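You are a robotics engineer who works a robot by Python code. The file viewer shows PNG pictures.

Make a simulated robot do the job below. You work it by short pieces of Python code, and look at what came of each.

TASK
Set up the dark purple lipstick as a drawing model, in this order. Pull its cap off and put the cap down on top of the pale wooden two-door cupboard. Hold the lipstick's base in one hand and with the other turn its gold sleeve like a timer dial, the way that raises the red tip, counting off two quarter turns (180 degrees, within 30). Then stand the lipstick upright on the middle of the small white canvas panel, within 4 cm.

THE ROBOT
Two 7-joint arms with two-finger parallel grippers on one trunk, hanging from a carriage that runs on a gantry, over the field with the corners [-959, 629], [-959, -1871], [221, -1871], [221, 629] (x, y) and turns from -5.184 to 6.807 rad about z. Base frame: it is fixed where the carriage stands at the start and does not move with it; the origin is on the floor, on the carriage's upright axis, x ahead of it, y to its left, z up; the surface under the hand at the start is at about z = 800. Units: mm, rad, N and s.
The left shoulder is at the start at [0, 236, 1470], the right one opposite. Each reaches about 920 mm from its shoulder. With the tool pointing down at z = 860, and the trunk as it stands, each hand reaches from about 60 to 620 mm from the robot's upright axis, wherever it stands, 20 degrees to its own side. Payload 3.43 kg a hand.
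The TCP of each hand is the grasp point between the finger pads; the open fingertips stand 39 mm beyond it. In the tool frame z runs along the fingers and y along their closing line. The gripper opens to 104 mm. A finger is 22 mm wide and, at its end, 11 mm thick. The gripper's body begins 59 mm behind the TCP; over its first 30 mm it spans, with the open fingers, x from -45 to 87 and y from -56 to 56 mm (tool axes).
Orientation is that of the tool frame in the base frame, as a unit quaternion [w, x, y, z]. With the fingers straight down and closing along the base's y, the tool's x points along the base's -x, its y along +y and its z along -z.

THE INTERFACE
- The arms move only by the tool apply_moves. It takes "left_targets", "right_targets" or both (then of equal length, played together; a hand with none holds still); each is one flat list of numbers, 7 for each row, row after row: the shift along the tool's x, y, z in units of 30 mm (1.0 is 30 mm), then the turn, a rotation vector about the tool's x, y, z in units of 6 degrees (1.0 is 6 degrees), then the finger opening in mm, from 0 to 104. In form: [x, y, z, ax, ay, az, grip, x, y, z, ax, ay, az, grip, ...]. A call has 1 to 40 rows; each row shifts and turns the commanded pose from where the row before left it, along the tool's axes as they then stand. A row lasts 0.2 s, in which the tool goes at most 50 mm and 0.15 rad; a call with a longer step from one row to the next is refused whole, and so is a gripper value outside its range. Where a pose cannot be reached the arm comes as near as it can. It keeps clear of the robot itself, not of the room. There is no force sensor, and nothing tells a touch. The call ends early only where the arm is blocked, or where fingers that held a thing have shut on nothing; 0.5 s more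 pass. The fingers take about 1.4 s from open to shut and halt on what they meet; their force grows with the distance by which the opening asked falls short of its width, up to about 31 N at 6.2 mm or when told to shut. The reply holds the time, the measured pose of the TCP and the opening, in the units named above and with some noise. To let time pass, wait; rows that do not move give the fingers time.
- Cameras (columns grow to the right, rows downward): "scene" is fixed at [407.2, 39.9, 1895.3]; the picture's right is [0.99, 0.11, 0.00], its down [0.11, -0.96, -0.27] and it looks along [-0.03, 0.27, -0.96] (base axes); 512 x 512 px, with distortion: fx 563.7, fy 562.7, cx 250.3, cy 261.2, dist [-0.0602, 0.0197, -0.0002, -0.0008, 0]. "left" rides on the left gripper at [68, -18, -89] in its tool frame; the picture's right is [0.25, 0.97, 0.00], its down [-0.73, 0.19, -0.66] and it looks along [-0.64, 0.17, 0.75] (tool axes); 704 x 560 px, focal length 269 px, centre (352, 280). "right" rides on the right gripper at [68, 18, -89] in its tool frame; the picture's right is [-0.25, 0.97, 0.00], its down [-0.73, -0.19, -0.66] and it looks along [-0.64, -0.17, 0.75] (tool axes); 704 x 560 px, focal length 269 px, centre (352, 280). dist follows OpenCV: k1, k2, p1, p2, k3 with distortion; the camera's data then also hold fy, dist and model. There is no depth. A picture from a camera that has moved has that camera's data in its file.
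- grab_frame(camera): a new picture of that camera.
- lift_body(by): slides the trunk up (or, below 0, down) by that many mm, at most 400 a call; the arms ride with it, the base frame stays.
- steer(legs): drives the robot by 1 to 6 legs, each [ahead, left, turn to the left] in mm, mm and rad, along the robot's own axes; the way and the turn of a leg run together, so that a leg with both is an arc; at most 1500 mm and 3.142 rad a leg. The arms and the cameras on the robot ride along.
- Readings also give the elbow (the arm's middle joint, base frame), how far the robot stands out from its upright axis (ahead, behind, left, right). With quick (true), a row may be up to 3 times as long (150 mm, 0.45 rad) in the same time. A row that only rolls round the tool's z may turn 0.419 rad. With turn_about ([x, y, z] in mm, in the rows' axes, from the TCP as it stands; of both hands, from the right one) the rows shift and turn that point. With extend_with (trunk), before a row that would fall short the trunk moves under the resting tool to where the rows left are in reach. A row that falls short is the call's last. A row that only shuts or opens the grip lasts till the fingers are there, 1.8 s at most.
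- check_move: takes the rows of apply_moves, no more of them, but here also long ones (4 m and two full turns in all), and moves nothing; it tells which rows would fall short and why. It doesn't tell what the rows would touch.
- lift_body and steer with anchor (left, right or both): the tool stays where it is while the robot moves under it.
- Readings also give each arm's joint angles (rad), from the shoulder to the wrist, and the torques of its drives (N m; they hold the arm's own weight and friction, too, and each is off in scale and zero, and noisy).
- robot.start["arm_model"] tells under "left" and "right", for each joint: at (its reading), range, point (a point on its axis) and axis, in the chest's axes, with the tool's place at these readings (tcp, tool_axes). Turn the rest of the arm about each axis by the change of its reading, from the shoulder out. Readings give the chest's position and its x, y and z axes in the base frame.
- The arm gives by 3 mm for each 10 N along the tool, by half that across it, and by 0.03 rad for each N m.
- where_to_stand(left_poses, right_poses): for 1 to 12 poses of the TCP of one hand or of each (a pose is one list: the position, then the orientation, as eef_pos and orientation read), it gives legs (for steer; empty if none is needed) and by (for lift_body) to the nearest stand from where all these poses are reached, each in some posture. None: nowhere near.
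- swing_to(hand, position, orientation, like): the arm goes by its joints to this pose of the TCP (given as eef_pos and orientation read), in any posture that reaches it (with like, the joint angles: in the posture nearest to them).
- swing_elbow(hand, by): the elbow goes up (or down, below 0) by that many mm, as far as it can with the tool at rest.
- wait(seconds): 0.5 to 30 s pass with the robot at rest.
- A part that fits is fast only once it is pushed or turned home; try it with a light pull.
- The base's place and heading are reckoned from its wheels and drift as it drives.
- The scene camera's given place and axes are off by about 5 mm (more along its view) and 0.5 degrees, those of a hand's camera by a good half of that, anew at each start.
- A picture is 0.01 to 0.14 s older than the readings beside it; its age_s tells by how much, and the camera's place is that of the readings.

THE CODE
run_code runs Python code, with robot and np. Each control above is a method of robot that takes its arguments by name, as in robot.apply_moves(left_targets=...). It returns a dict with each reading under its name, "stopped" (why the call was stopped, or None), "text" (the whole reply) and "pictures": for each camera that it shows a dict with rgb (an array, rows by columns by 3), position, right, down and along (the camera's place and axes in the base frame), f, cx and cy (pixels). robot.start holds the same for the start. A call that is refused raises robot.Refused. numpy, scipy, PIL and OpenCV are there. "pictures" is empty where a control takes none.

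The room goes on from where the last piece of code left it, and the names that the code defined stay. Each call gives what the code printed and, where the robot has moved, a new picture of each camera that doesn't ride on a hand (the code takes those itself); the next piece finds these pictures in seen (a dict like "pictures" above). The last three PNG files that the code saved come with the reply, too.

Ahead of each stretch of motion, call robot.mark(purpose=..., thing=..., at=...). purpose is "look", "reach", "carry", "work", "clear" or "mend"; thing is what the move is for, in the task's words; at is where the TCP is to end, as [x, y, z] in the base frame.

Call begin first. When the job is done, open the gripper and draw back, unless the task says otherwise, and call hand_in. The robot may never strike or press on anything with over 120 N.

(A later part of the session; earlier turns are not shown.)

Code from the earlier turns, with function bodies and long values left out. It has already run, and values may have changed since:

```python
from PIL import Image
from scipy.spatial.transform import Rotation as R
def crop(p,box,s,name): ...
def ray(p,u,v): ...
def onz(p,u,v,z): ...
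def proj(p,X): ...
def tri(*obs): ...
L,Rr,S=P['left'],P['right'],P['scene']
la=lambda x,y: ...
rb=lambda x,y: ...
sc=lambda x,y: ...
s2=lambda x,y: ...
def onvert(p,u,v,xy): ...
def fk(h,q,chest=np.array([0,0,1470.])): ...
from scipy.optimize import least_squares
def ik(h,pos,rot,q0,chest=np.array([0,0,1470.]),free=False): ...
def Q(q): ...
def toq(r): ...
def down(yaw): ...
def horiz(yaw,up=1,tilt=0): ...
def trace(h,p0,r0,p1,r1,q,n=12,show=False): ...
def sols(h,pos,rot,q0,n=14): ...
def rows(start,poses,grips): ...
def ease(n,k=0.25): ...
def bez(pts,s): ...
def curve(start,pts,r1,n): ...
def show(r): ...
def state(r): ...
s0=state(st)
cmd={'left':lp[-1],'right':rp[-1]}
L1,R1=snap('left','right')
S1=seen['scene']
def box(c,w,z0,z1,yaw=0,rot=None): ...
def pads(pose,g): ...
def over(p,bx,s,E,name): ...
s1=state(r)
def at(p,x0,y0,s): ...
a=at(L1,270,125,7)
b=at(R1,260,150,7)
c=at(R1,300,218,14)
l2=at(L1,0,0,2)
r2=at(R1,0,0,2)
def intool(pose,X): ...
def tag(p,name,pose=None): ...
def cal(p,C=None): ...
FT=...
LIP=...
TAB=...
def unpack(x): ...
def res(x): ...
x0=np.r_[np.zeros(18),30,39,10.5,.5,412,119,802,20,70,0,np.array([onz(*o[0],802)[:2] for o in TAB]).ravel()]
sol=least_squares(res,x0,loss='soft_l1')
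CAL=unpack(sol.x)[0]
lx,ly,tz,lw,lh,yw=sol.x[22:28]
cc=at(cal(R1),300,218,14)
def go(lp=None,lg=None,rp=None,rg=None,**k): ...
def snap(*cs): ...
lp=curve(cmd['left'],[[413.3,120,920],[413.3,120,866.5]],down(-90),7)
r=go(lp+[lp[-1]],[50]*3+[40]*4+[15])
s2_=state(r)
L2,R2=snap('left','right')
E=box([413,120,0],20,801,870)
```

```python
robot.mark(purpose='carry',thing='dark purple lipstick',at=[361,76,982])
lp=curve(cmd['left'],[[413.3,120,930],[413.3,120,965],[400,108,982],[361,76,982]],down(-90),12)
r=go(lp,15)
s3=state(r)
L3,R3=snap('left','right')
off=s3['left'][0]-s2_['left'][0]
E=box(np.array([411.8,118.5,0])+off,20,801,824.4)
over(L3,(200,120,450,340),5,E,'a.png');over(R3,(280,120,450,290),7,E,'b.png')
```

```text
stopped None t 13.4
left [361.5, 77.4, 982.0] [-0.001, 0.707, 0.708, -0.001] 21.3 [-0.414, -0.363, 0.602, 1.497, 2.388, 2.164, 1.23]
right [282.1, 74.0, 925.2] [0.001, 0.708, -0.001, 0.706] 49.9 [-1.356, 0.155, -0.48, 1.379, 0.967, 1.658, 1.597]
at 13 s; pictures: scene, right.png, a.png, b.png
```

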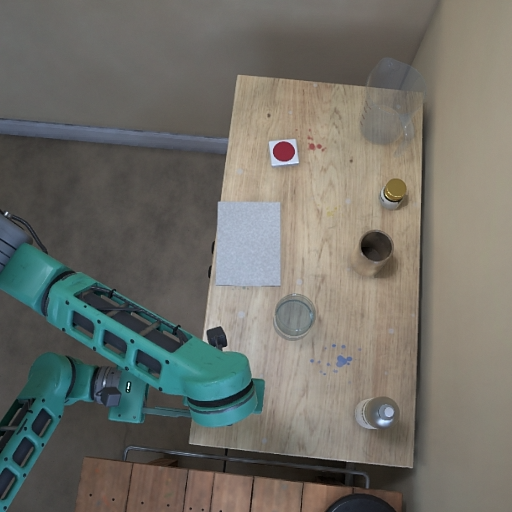

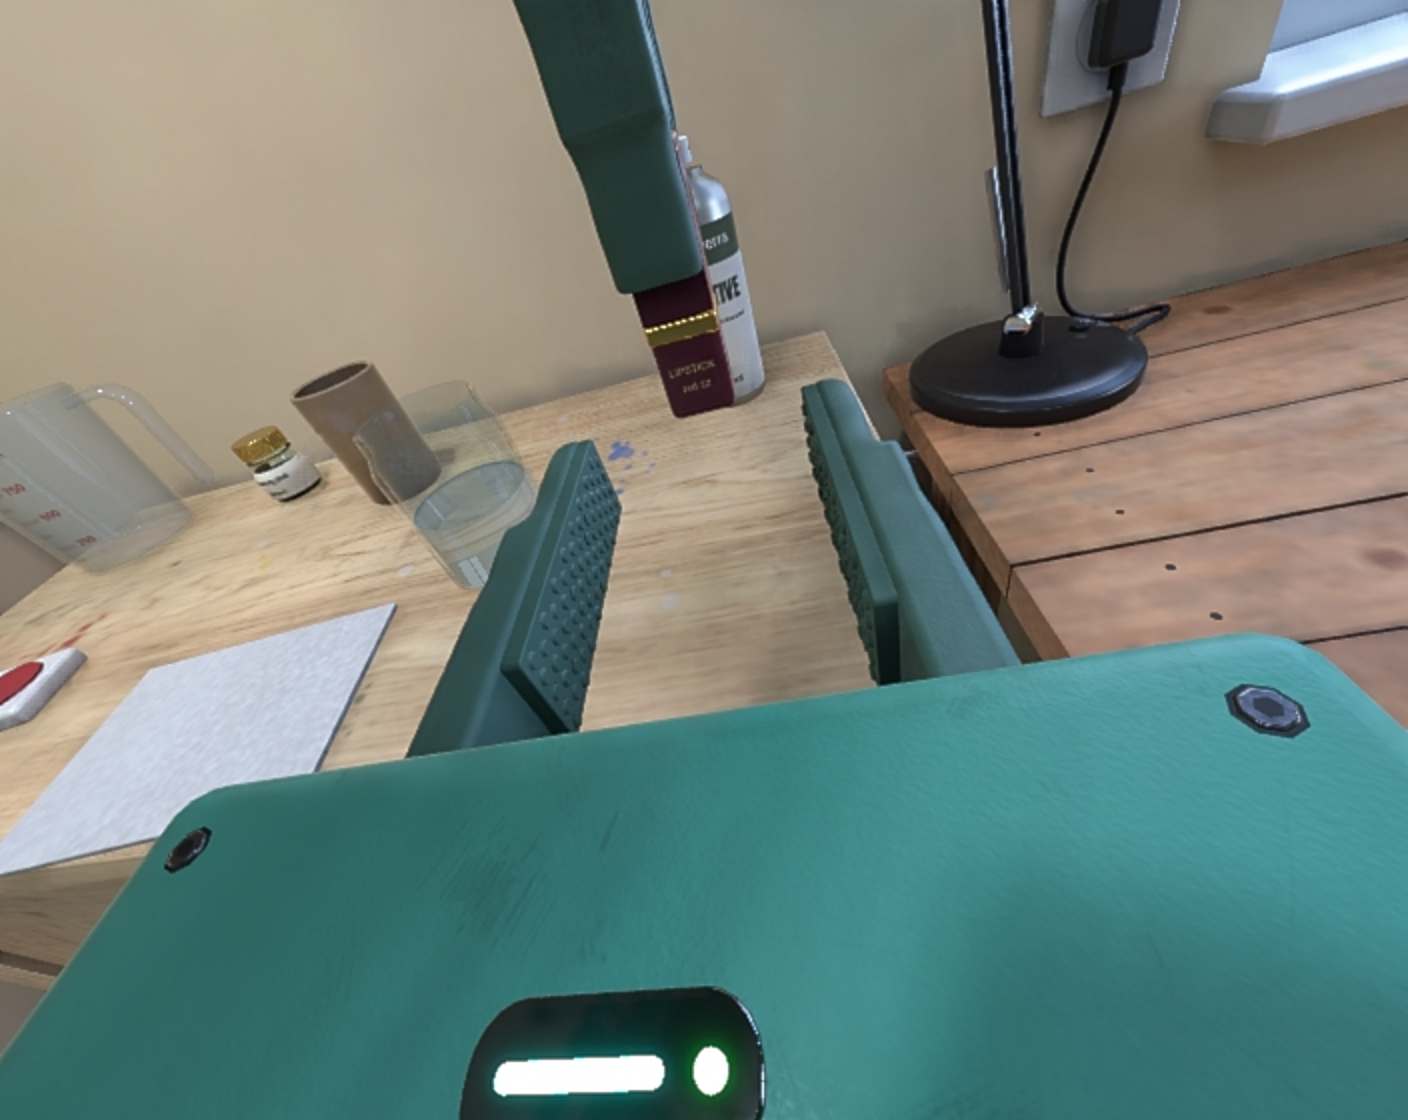

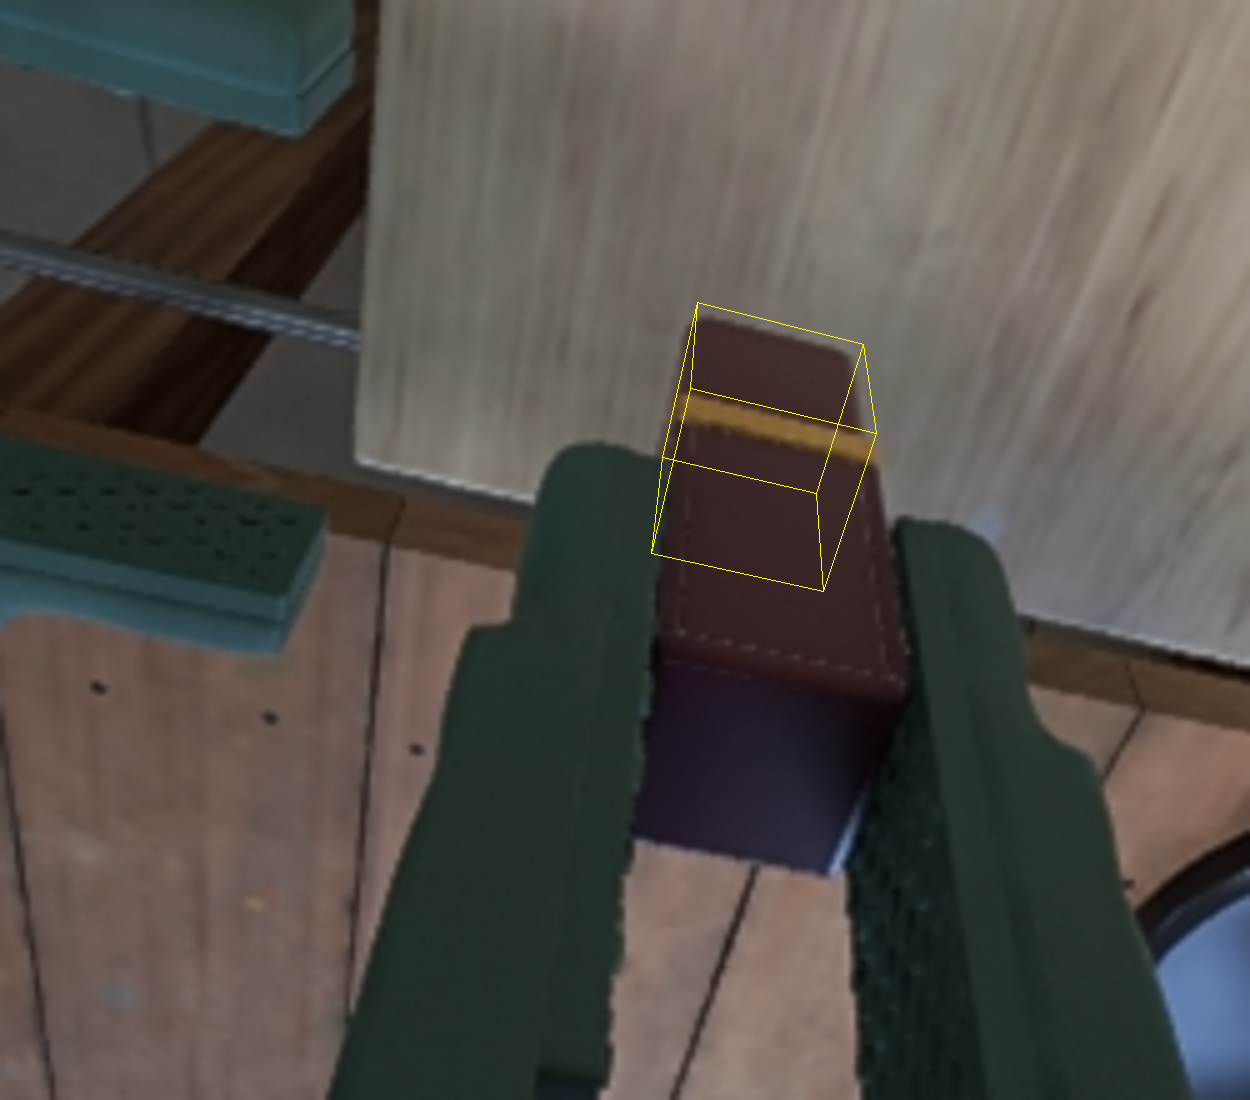

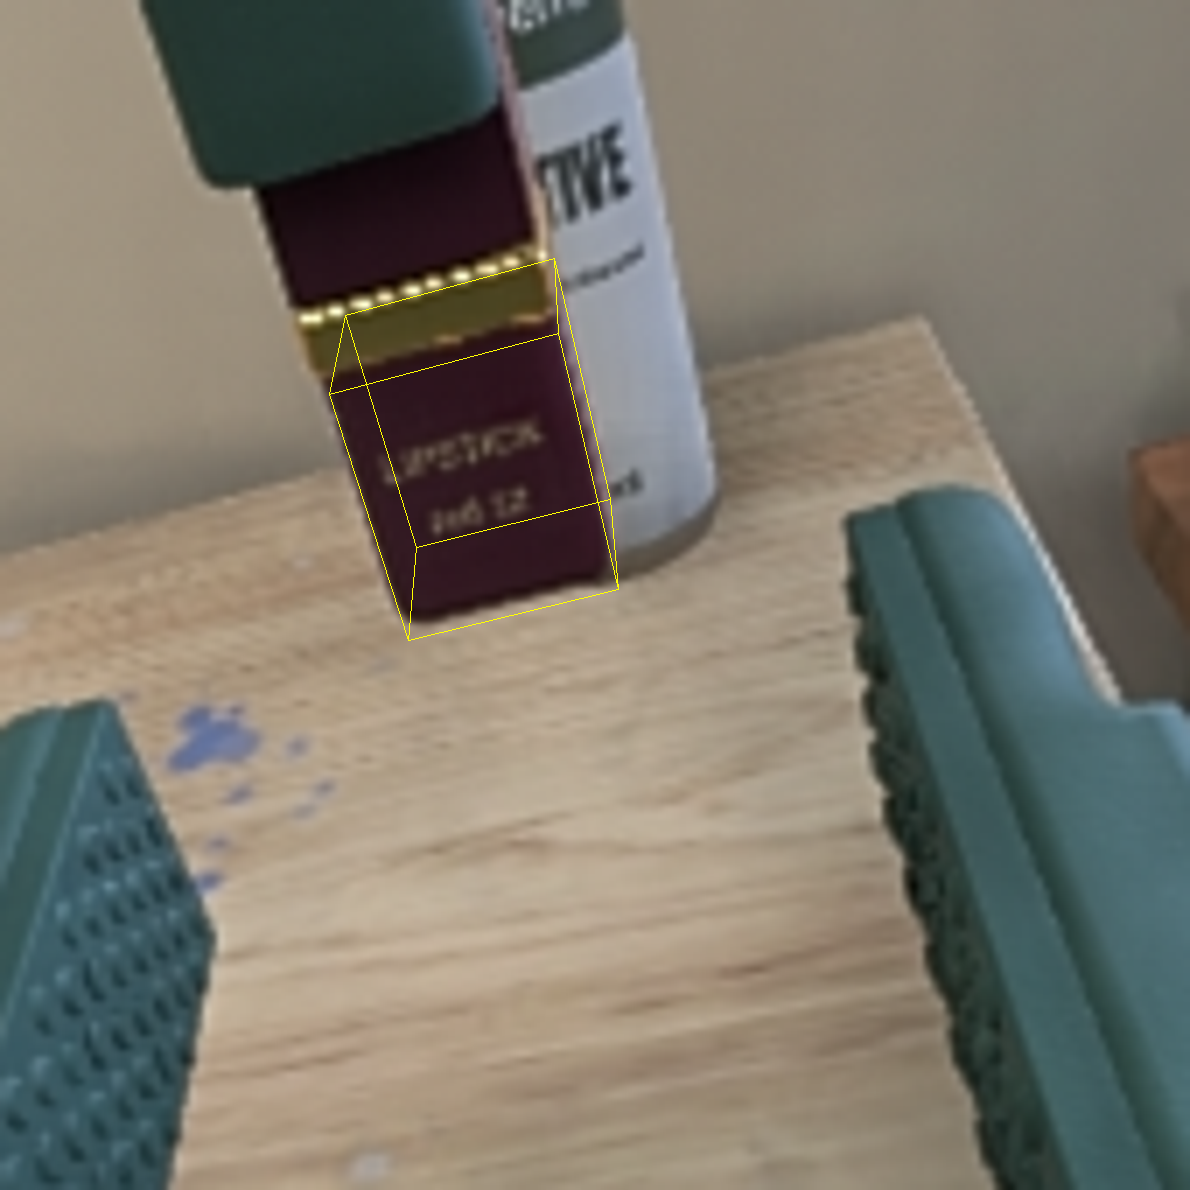

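```python
robot.mark(purpose='reach',thing="lipstick's base",at=[350,77,926])
rp=curve(cmd['right'],[[350,77,926]],horiz(0),6)
r=go(rp=rp,rg=[50,50,40,36,36,36])
s4=state(r)
L4,R4=snap('left','right')
def pads(pose,g):
    p,r=pose;E=[];tl=29.5+(g-50)*.17
    for s in (-1,1):
        c=[p+r.apply([x,s*(g/2+.9),z]) for x,z in [(-10.5,-20),(-10.5,tl),(10.5,tl),(10.5,-20)]]
        E+=list(zip(c,c[1:]))
    return E
E=box([361.5,76.3,0],20,917.5,940.5)+pads(s4['right'],r['right_grip_width'])
over(L4,(200,90,450,310),5,E,'a.png');over(R4,(260,150,460,350),6,E,'b.png')
```

```text
stopped None t 15.0
left [361.3, 77.7, 981.8] [-0.002, 0.707, 0.708, -0.002] 21.3 [-0.412, -0.363, 0.602, 1.497, 2.388, 2.164, 1.229]
right [349.7, 76.9, 926.3] [0.002, 0.707, -0.002, 0.707] 36.3 [-1.164, 0.216, -0.452, 1.288, 0.948, 1.447, 1.709]
at 15 s; pictures: scene, right.png, a.png, b.png
```

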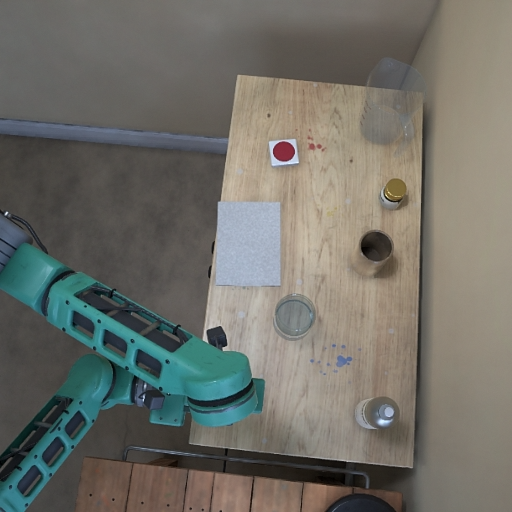

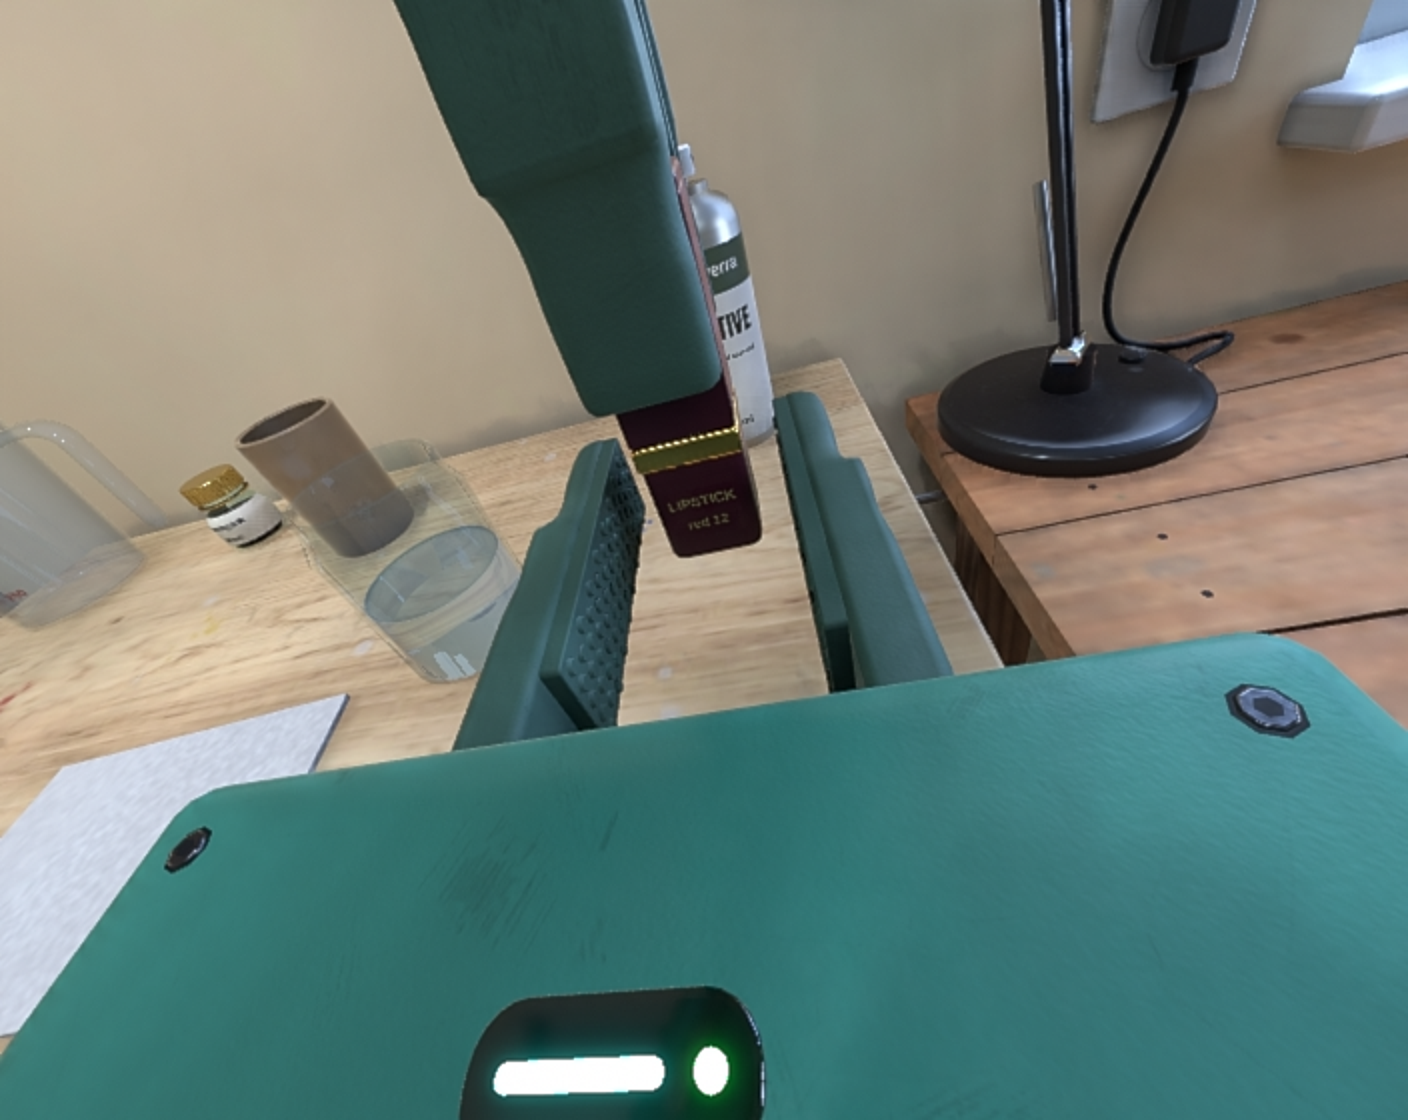

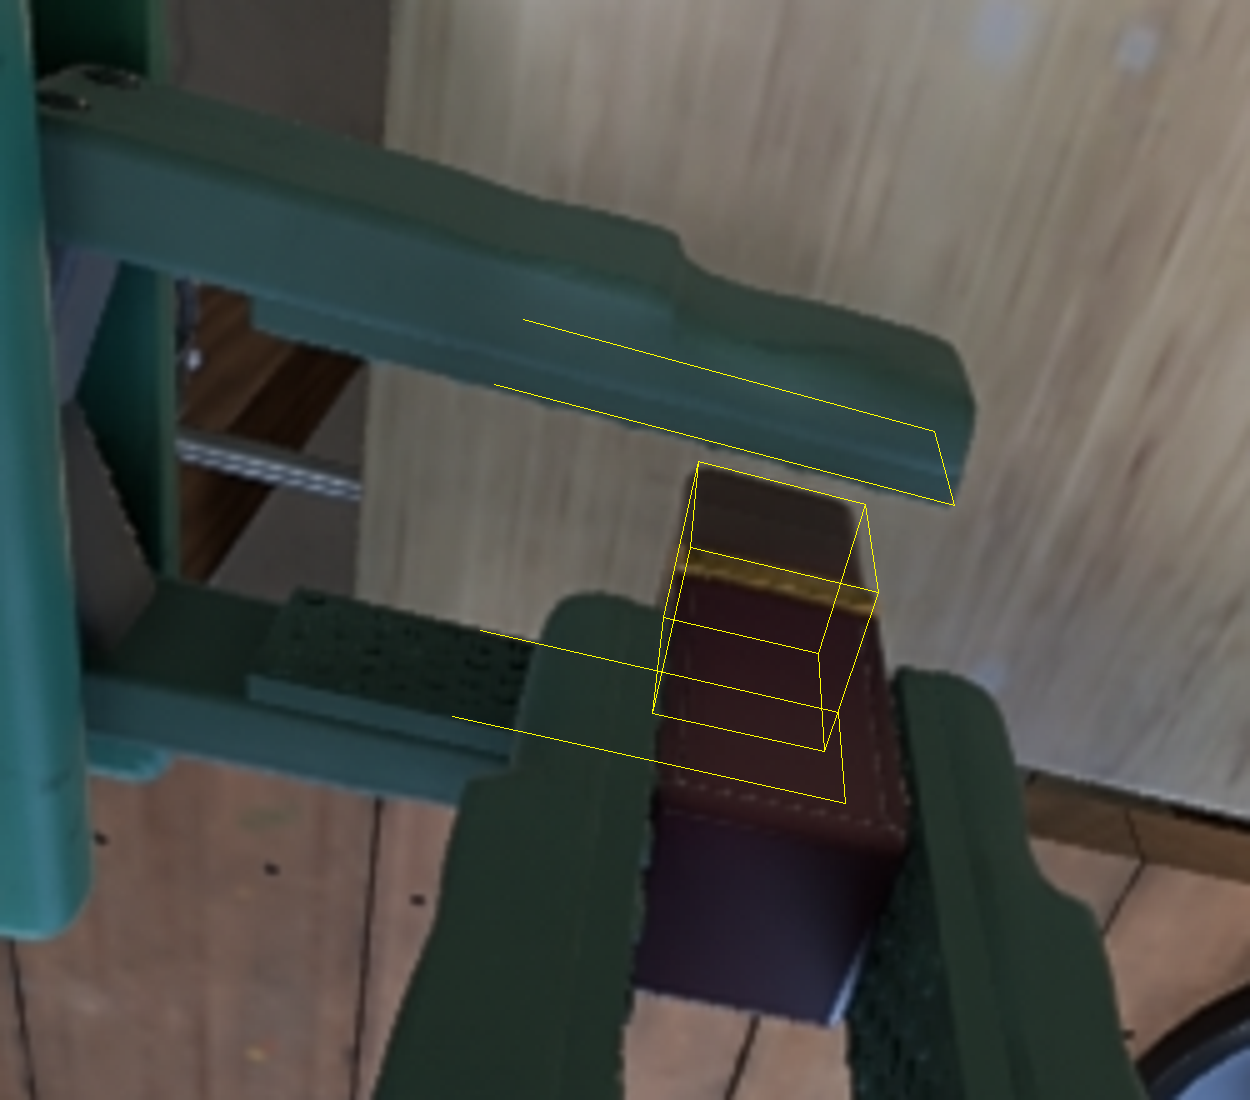

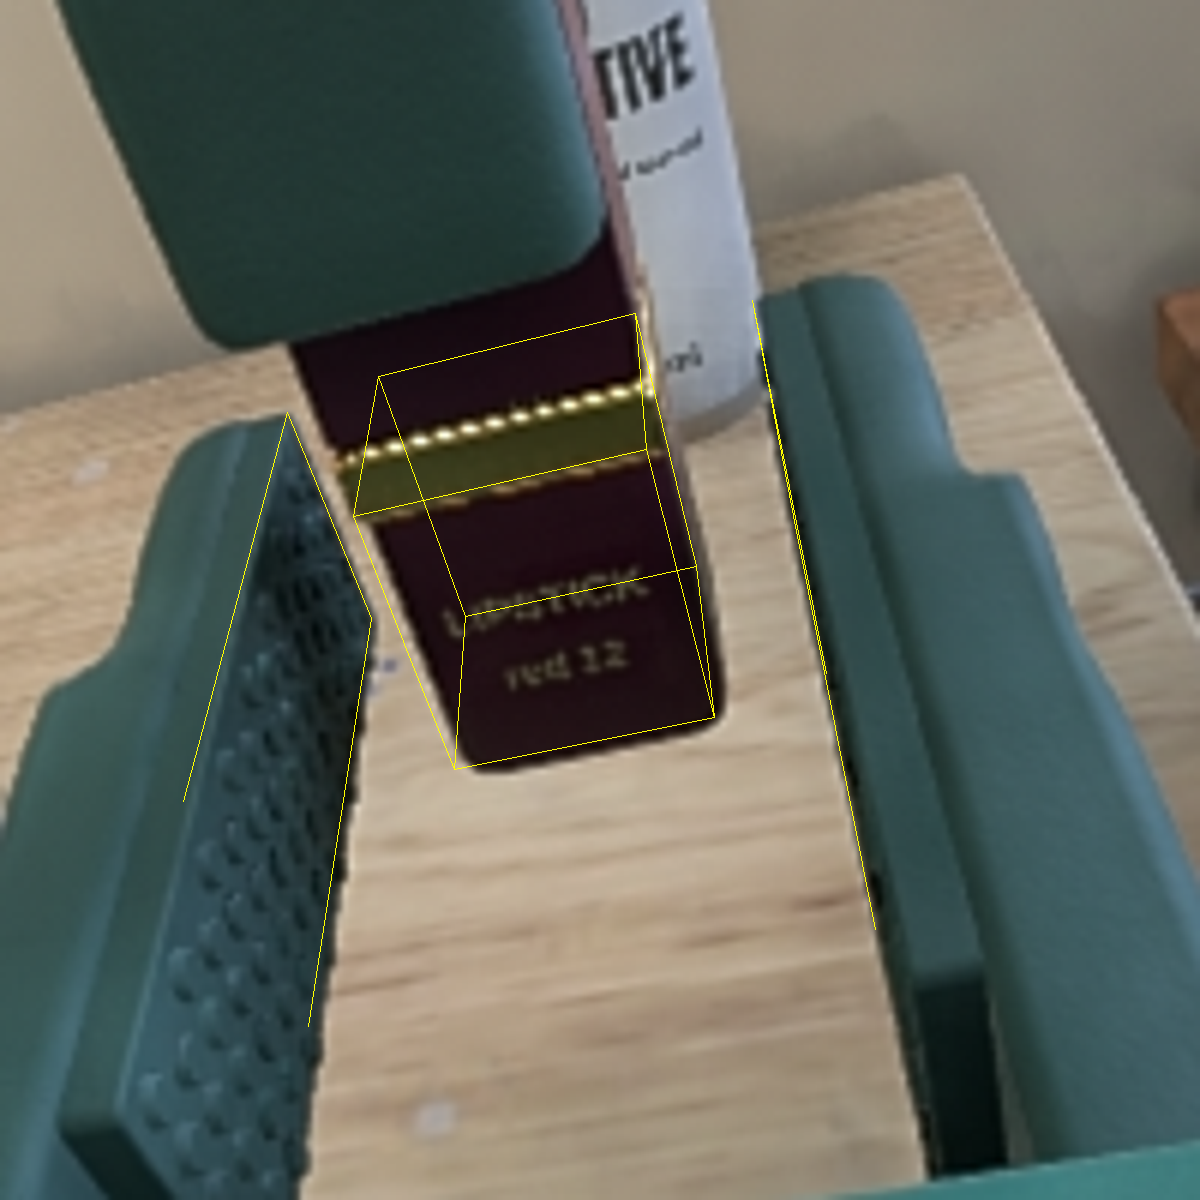

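```python
p=(np.array([350,75.6,926]),horiz(0))
r=go(rp=[p,p],rg=[28,13])
s5=state(r);print(r['left_joint torques'],r['right_joint torques'])
L5,R5=snap('left','right')
E=box([361.3,75.5,0],20,917.2,940.2)+pads(s5['right'],r['right_grip_width'])
over(L5,(200,90,450,310),5,E,'a.png');over(R5,(260,150,460,350),6,E,'b.png')
```

```text
stopped None t 16.5
left [361.4, 77.7, 981.8] [-0.002, 0.707, 0.708, -0.002] 21.3 [-0.412, -0.363, 0.602, 1.497, 2.389, 2.164, 1.229]
right [350.7, 76.8, 926.9] [0.002, 0.708, -0.001, 0.706] 21.0 [-1.161, 0.213, -0.452, 1.292, 0.949, 1.443, 1.71]
[1.52, 7.0, 15.0, 12.88, -0.47, -0.23, 0.18] [1.9, 8.02, 8.01, 5.61, -1.1, 0.31, 0.03]
at 17 s; pictures: scene, right.png, a.png, b.png
```

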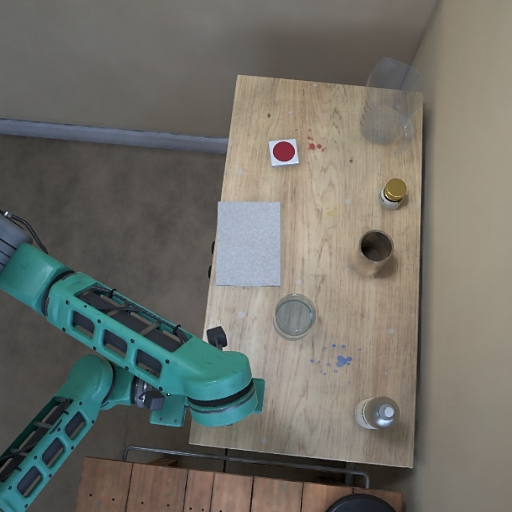

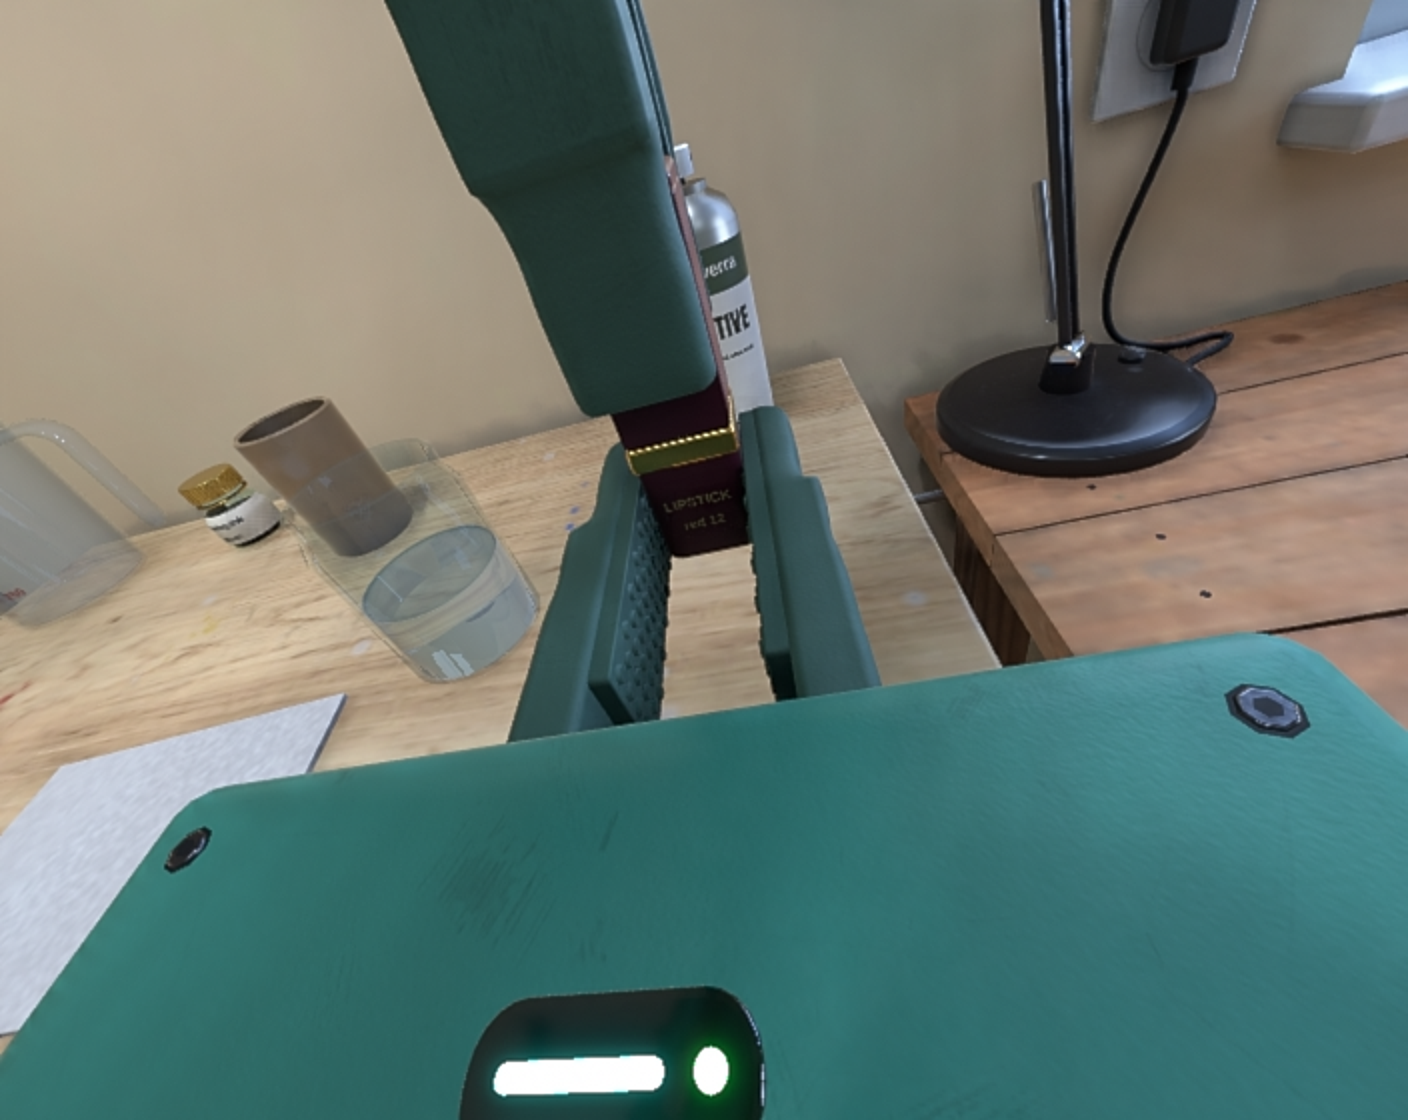

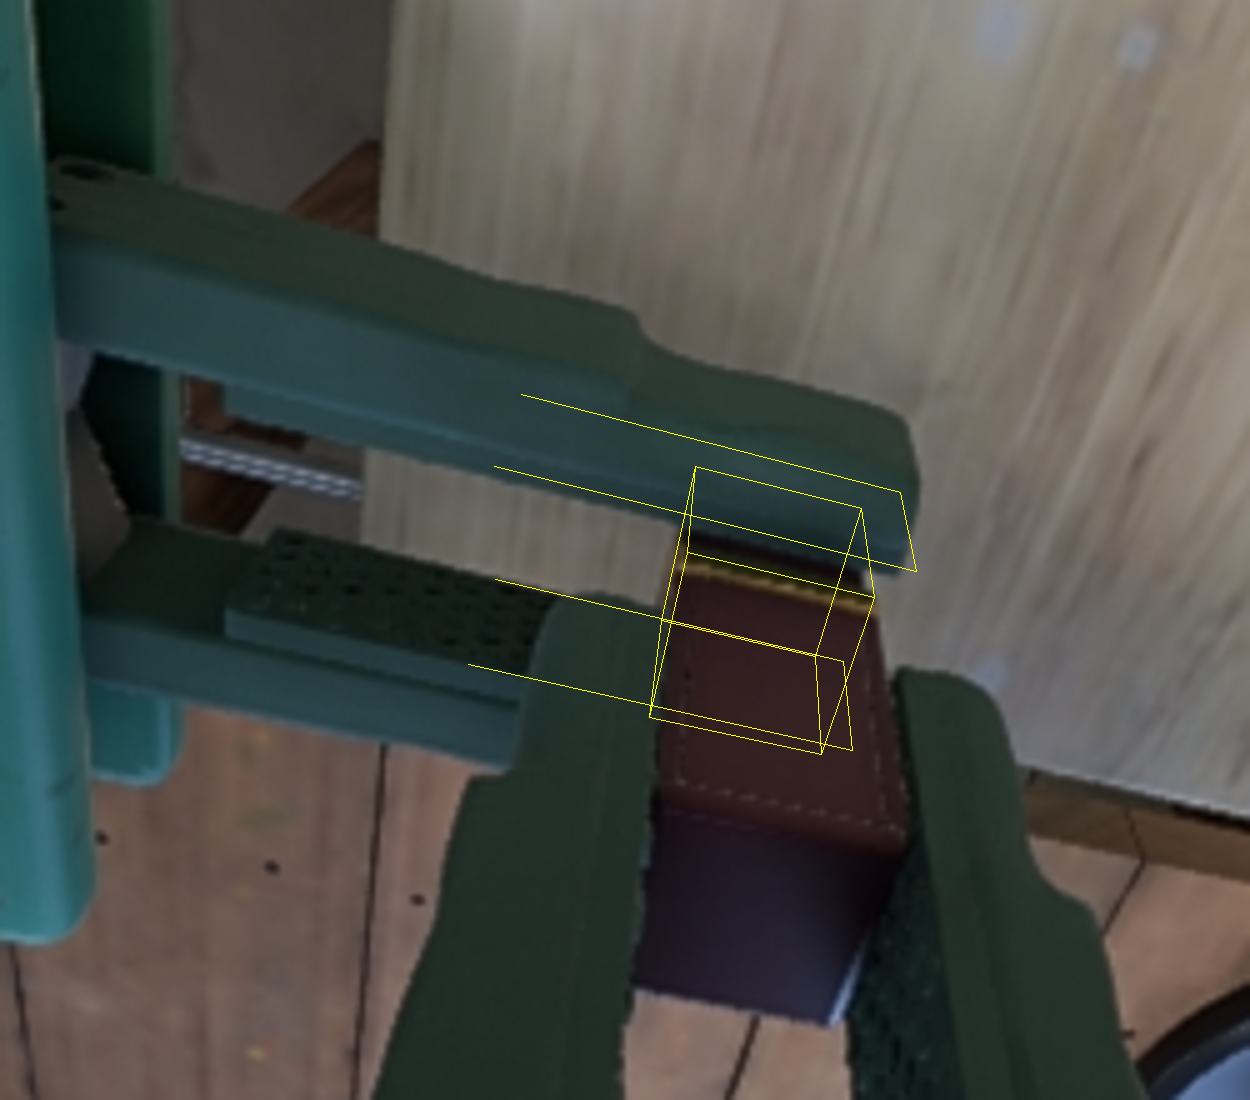

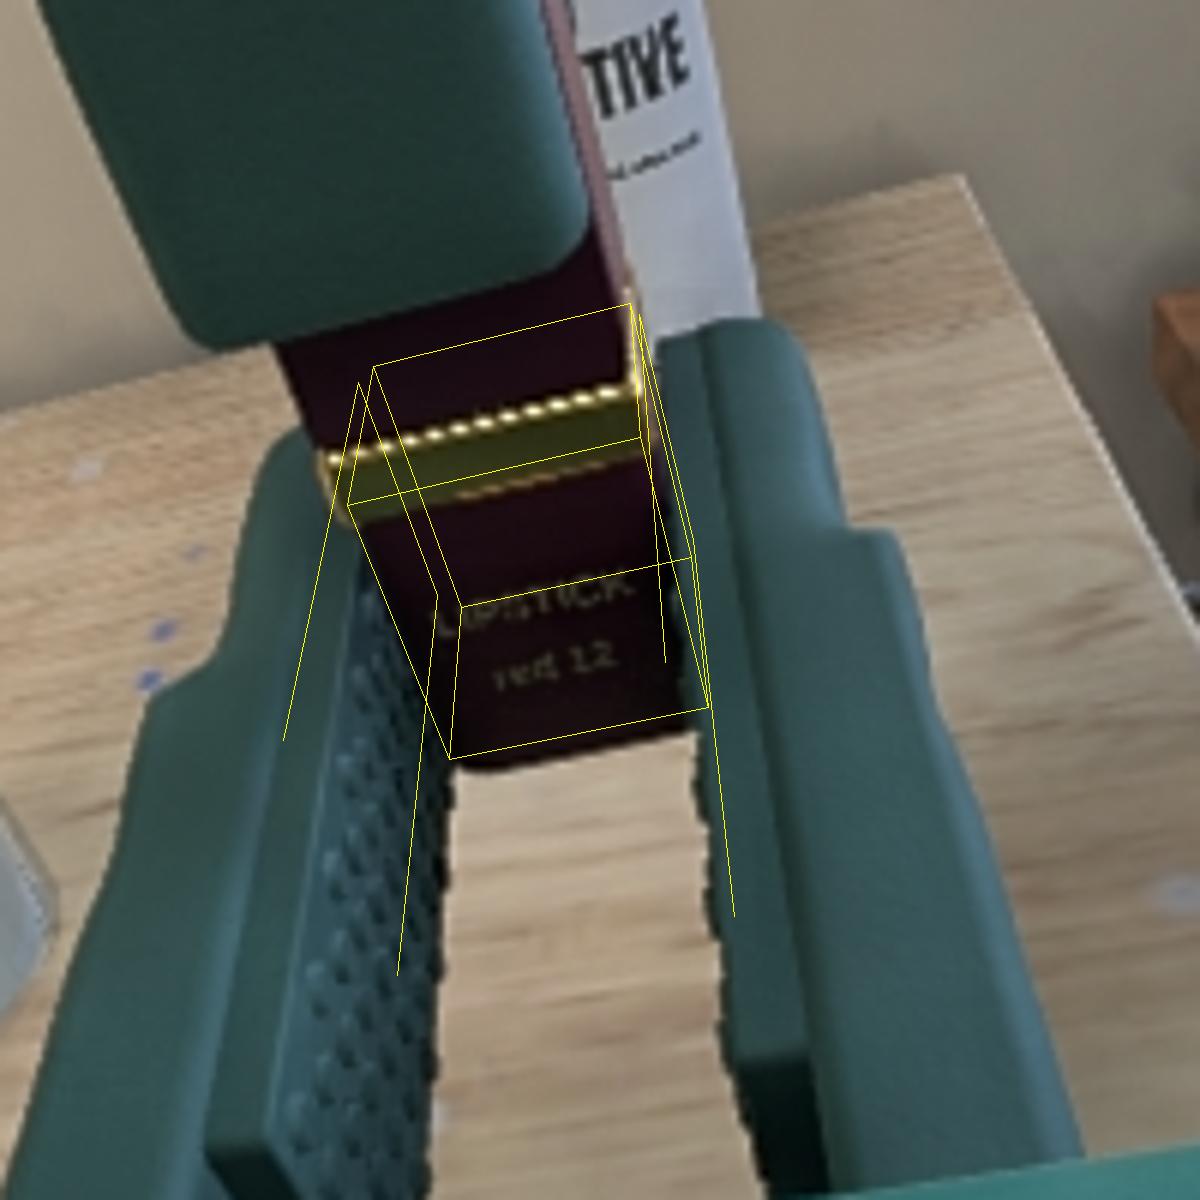

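```python
robot.mark(purpose='work',thing="lipstick's cap",at=[361,76,1044])
lp=[(np.array([361,76,982+d]),down(-90)) for d in (1.5,4,7,11,16,22,29,37,45,53,59,62)]
r=go(lp,15)
s6=state(r);print(r['left_joint torques'],r['right_joint torques'])
L6,R6=snap('left','right')
E=box([361.3,75.5,0],20,917.2,940.2)
over(L6,(250,130,450,330),6,E,'a.png');over(R6,(260,80,460,290),6,[],'b.png')
```

```text
stopped None t 19.3
left [358.9, 77.4, 1042.8] [-0.002, 0.707, 0.708, -0.002] 21.3 [-0.415, -0.41, 0.74, 1.545, 2.232, 2.4, 1.079]
right [350.5, 76.7, 926.9] [0.002, 0.708, -0.001, 0.706] 21.0 [-1.162, 0.213, -0.452, 1.292, 0.949, 1.443, 1.71]
[1.78, 6.94, 16.18, 12.86, -0.36, -0.02, 0.08] [1.9, 8.44, 8.23, 5.74, -1.14, 0.21, 0.01]
at 19 s; pictures: scene, right.png, a.png, b.png
```

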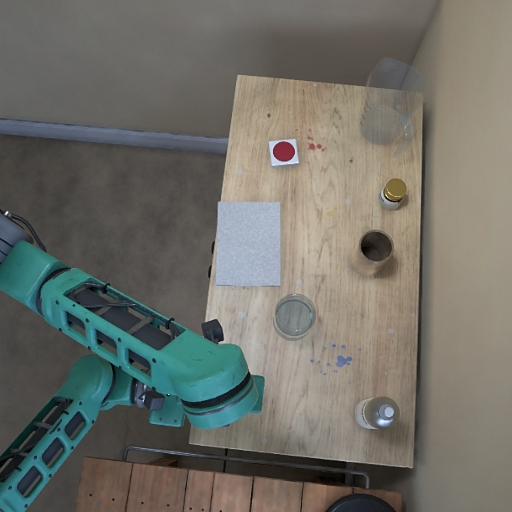

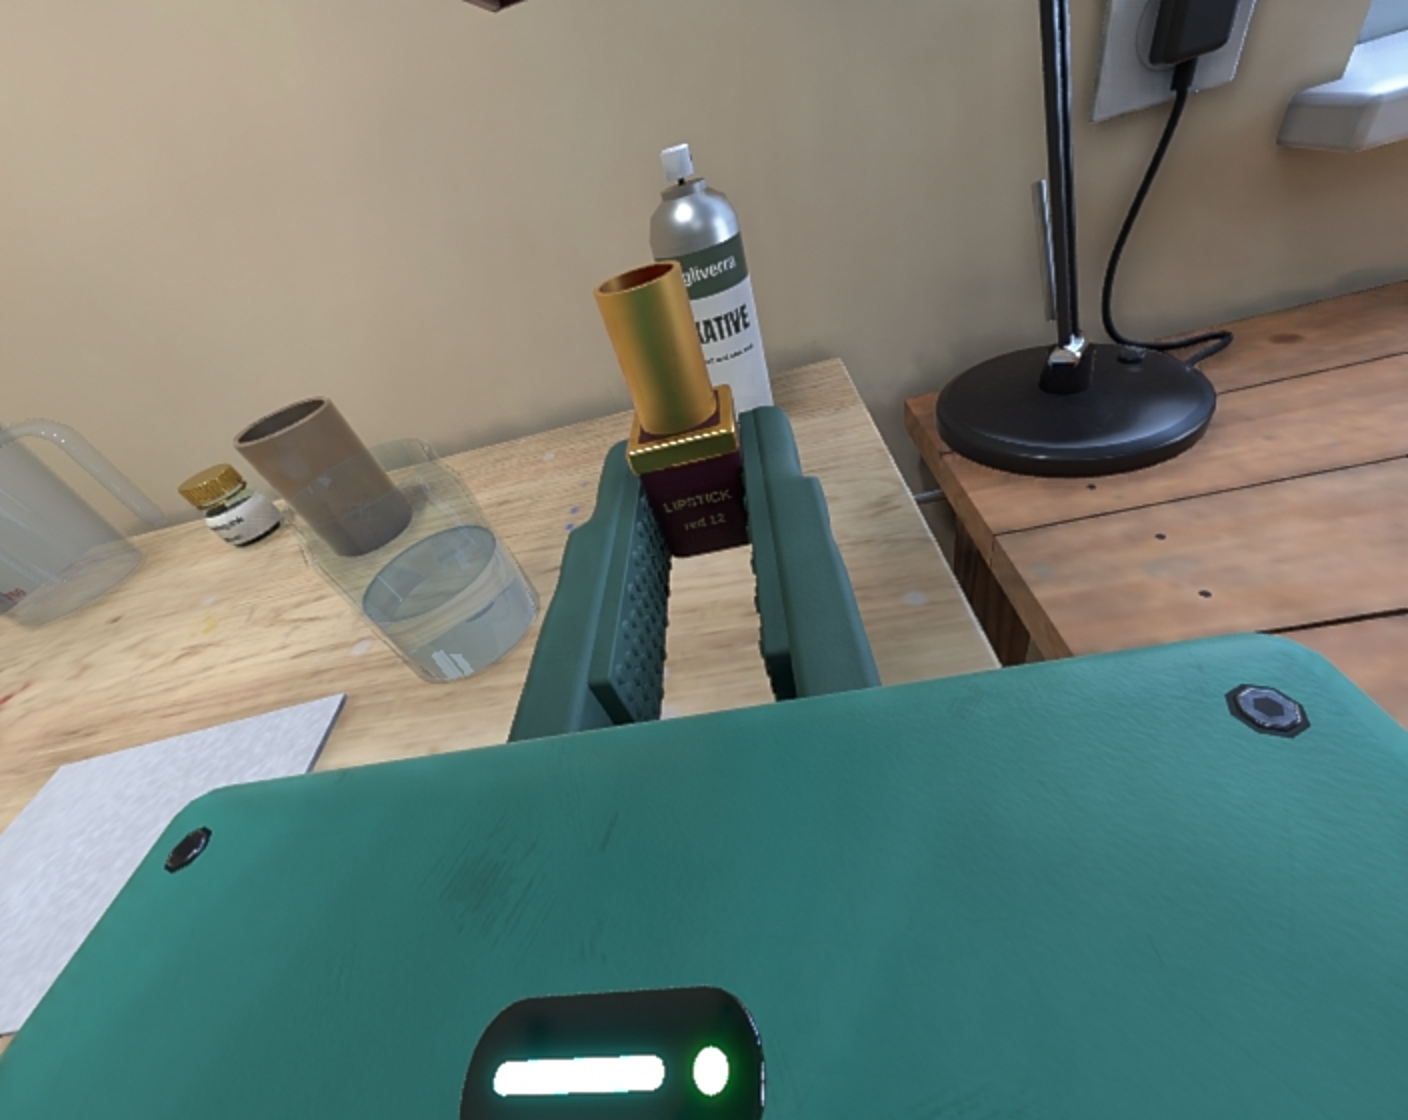

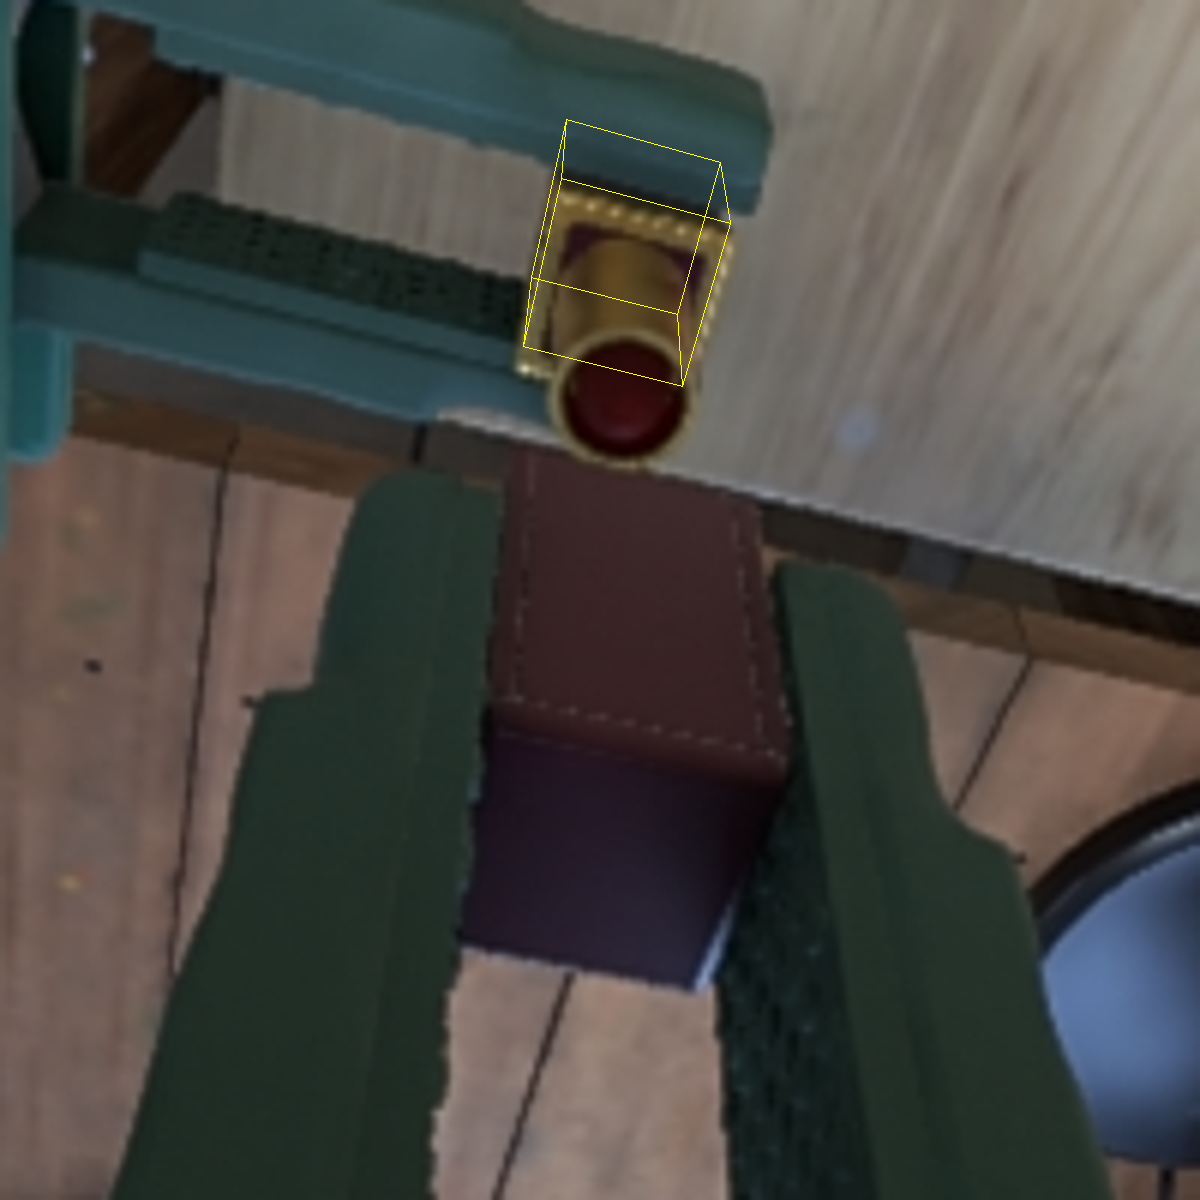

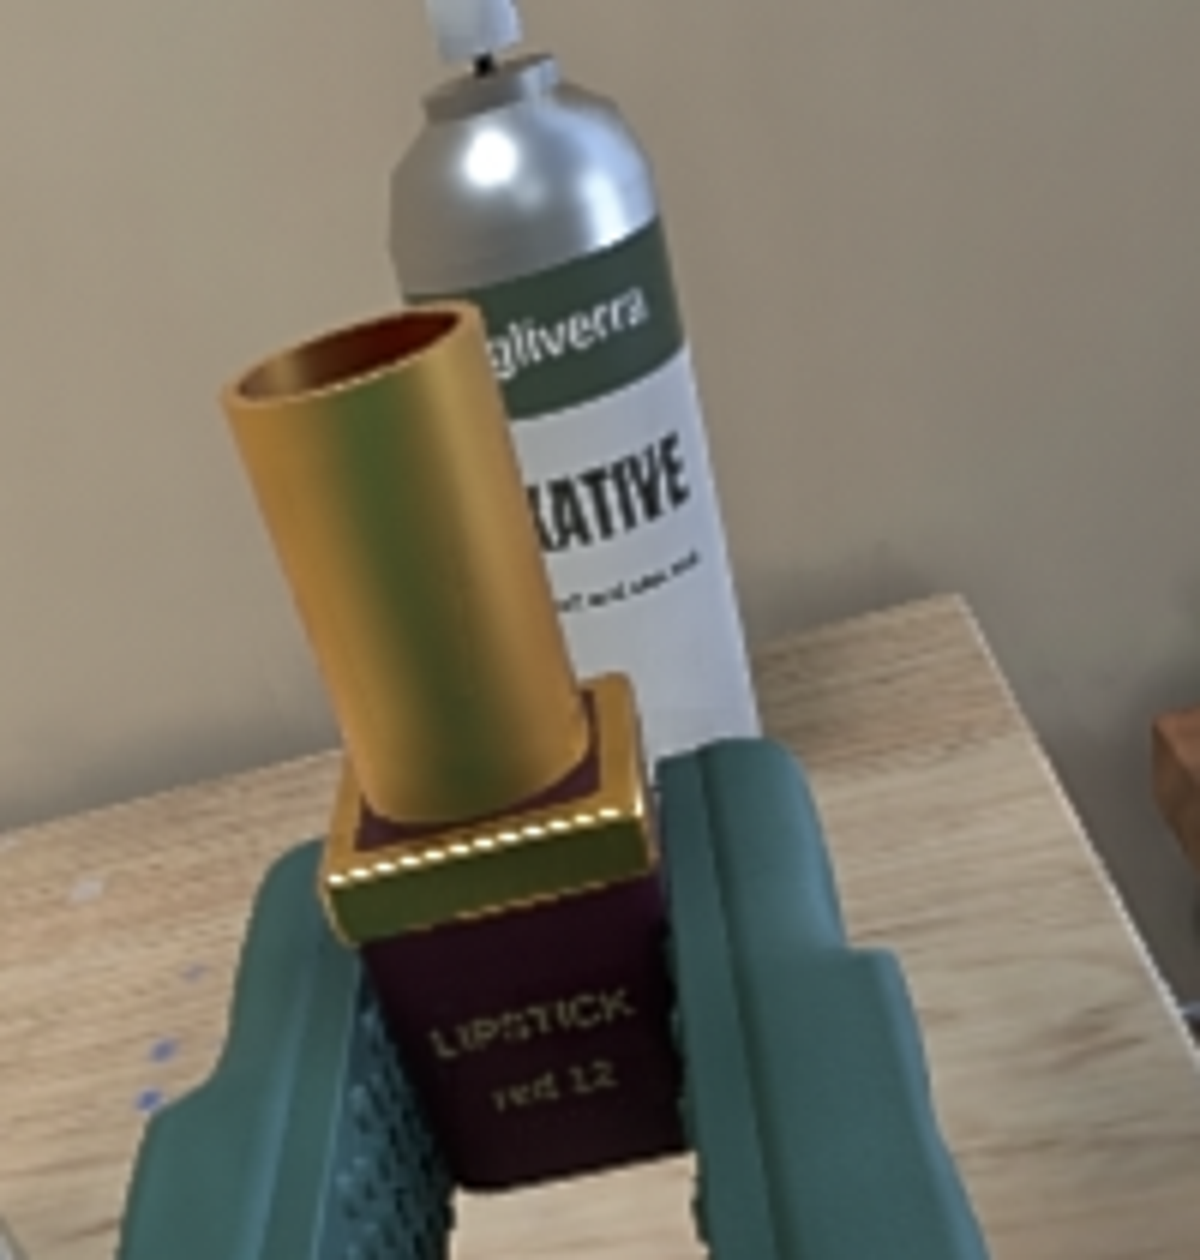

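```python
robot.mark(purpose='carry',thing="lipstick's cap",at=[475,80,838])
lp=curve(cmd['left'],[[450,79,1048],[478,80,1030],[475,80,940],[475,80,846]],down(-90),14)
lp+=[(np.array([475,80,z]),down(-90)) for z in (842,839.5,838)]
r=go(lp,15)
s7=state(r);print(r['left_joint torques'])
L7,R7=snap('left','right')
E=box([s7['left'][0][0],s7['left'][0][1]-1.7,0],20,801,842)
over(L7,(250,130,450,330),6,E,'a.png');over(R7,(260,80,460,290),6,E,'b.png')
```

```text
stopped None t 22.9
left [475.3, 80.5, 837.3] [-0.002, 0.707, 0.708, -0.002] 21.3 [-0.314, 0.255, 0.204, 0.852, 2.681, 1.566, 1.424]
right [350.7, 76.7, 926.9] [0.001, 0.708, -0.001, 0.706] 20.7 [-1.162, 0.213, -0.452, 1.292, 0.949, 1.445, 1.71]
[1.59, 12.04, 16.01, 12.93, -0.2, -0.16, 0.27]
at 23 s; pictures: scene, right.png, a.png, b.png
```

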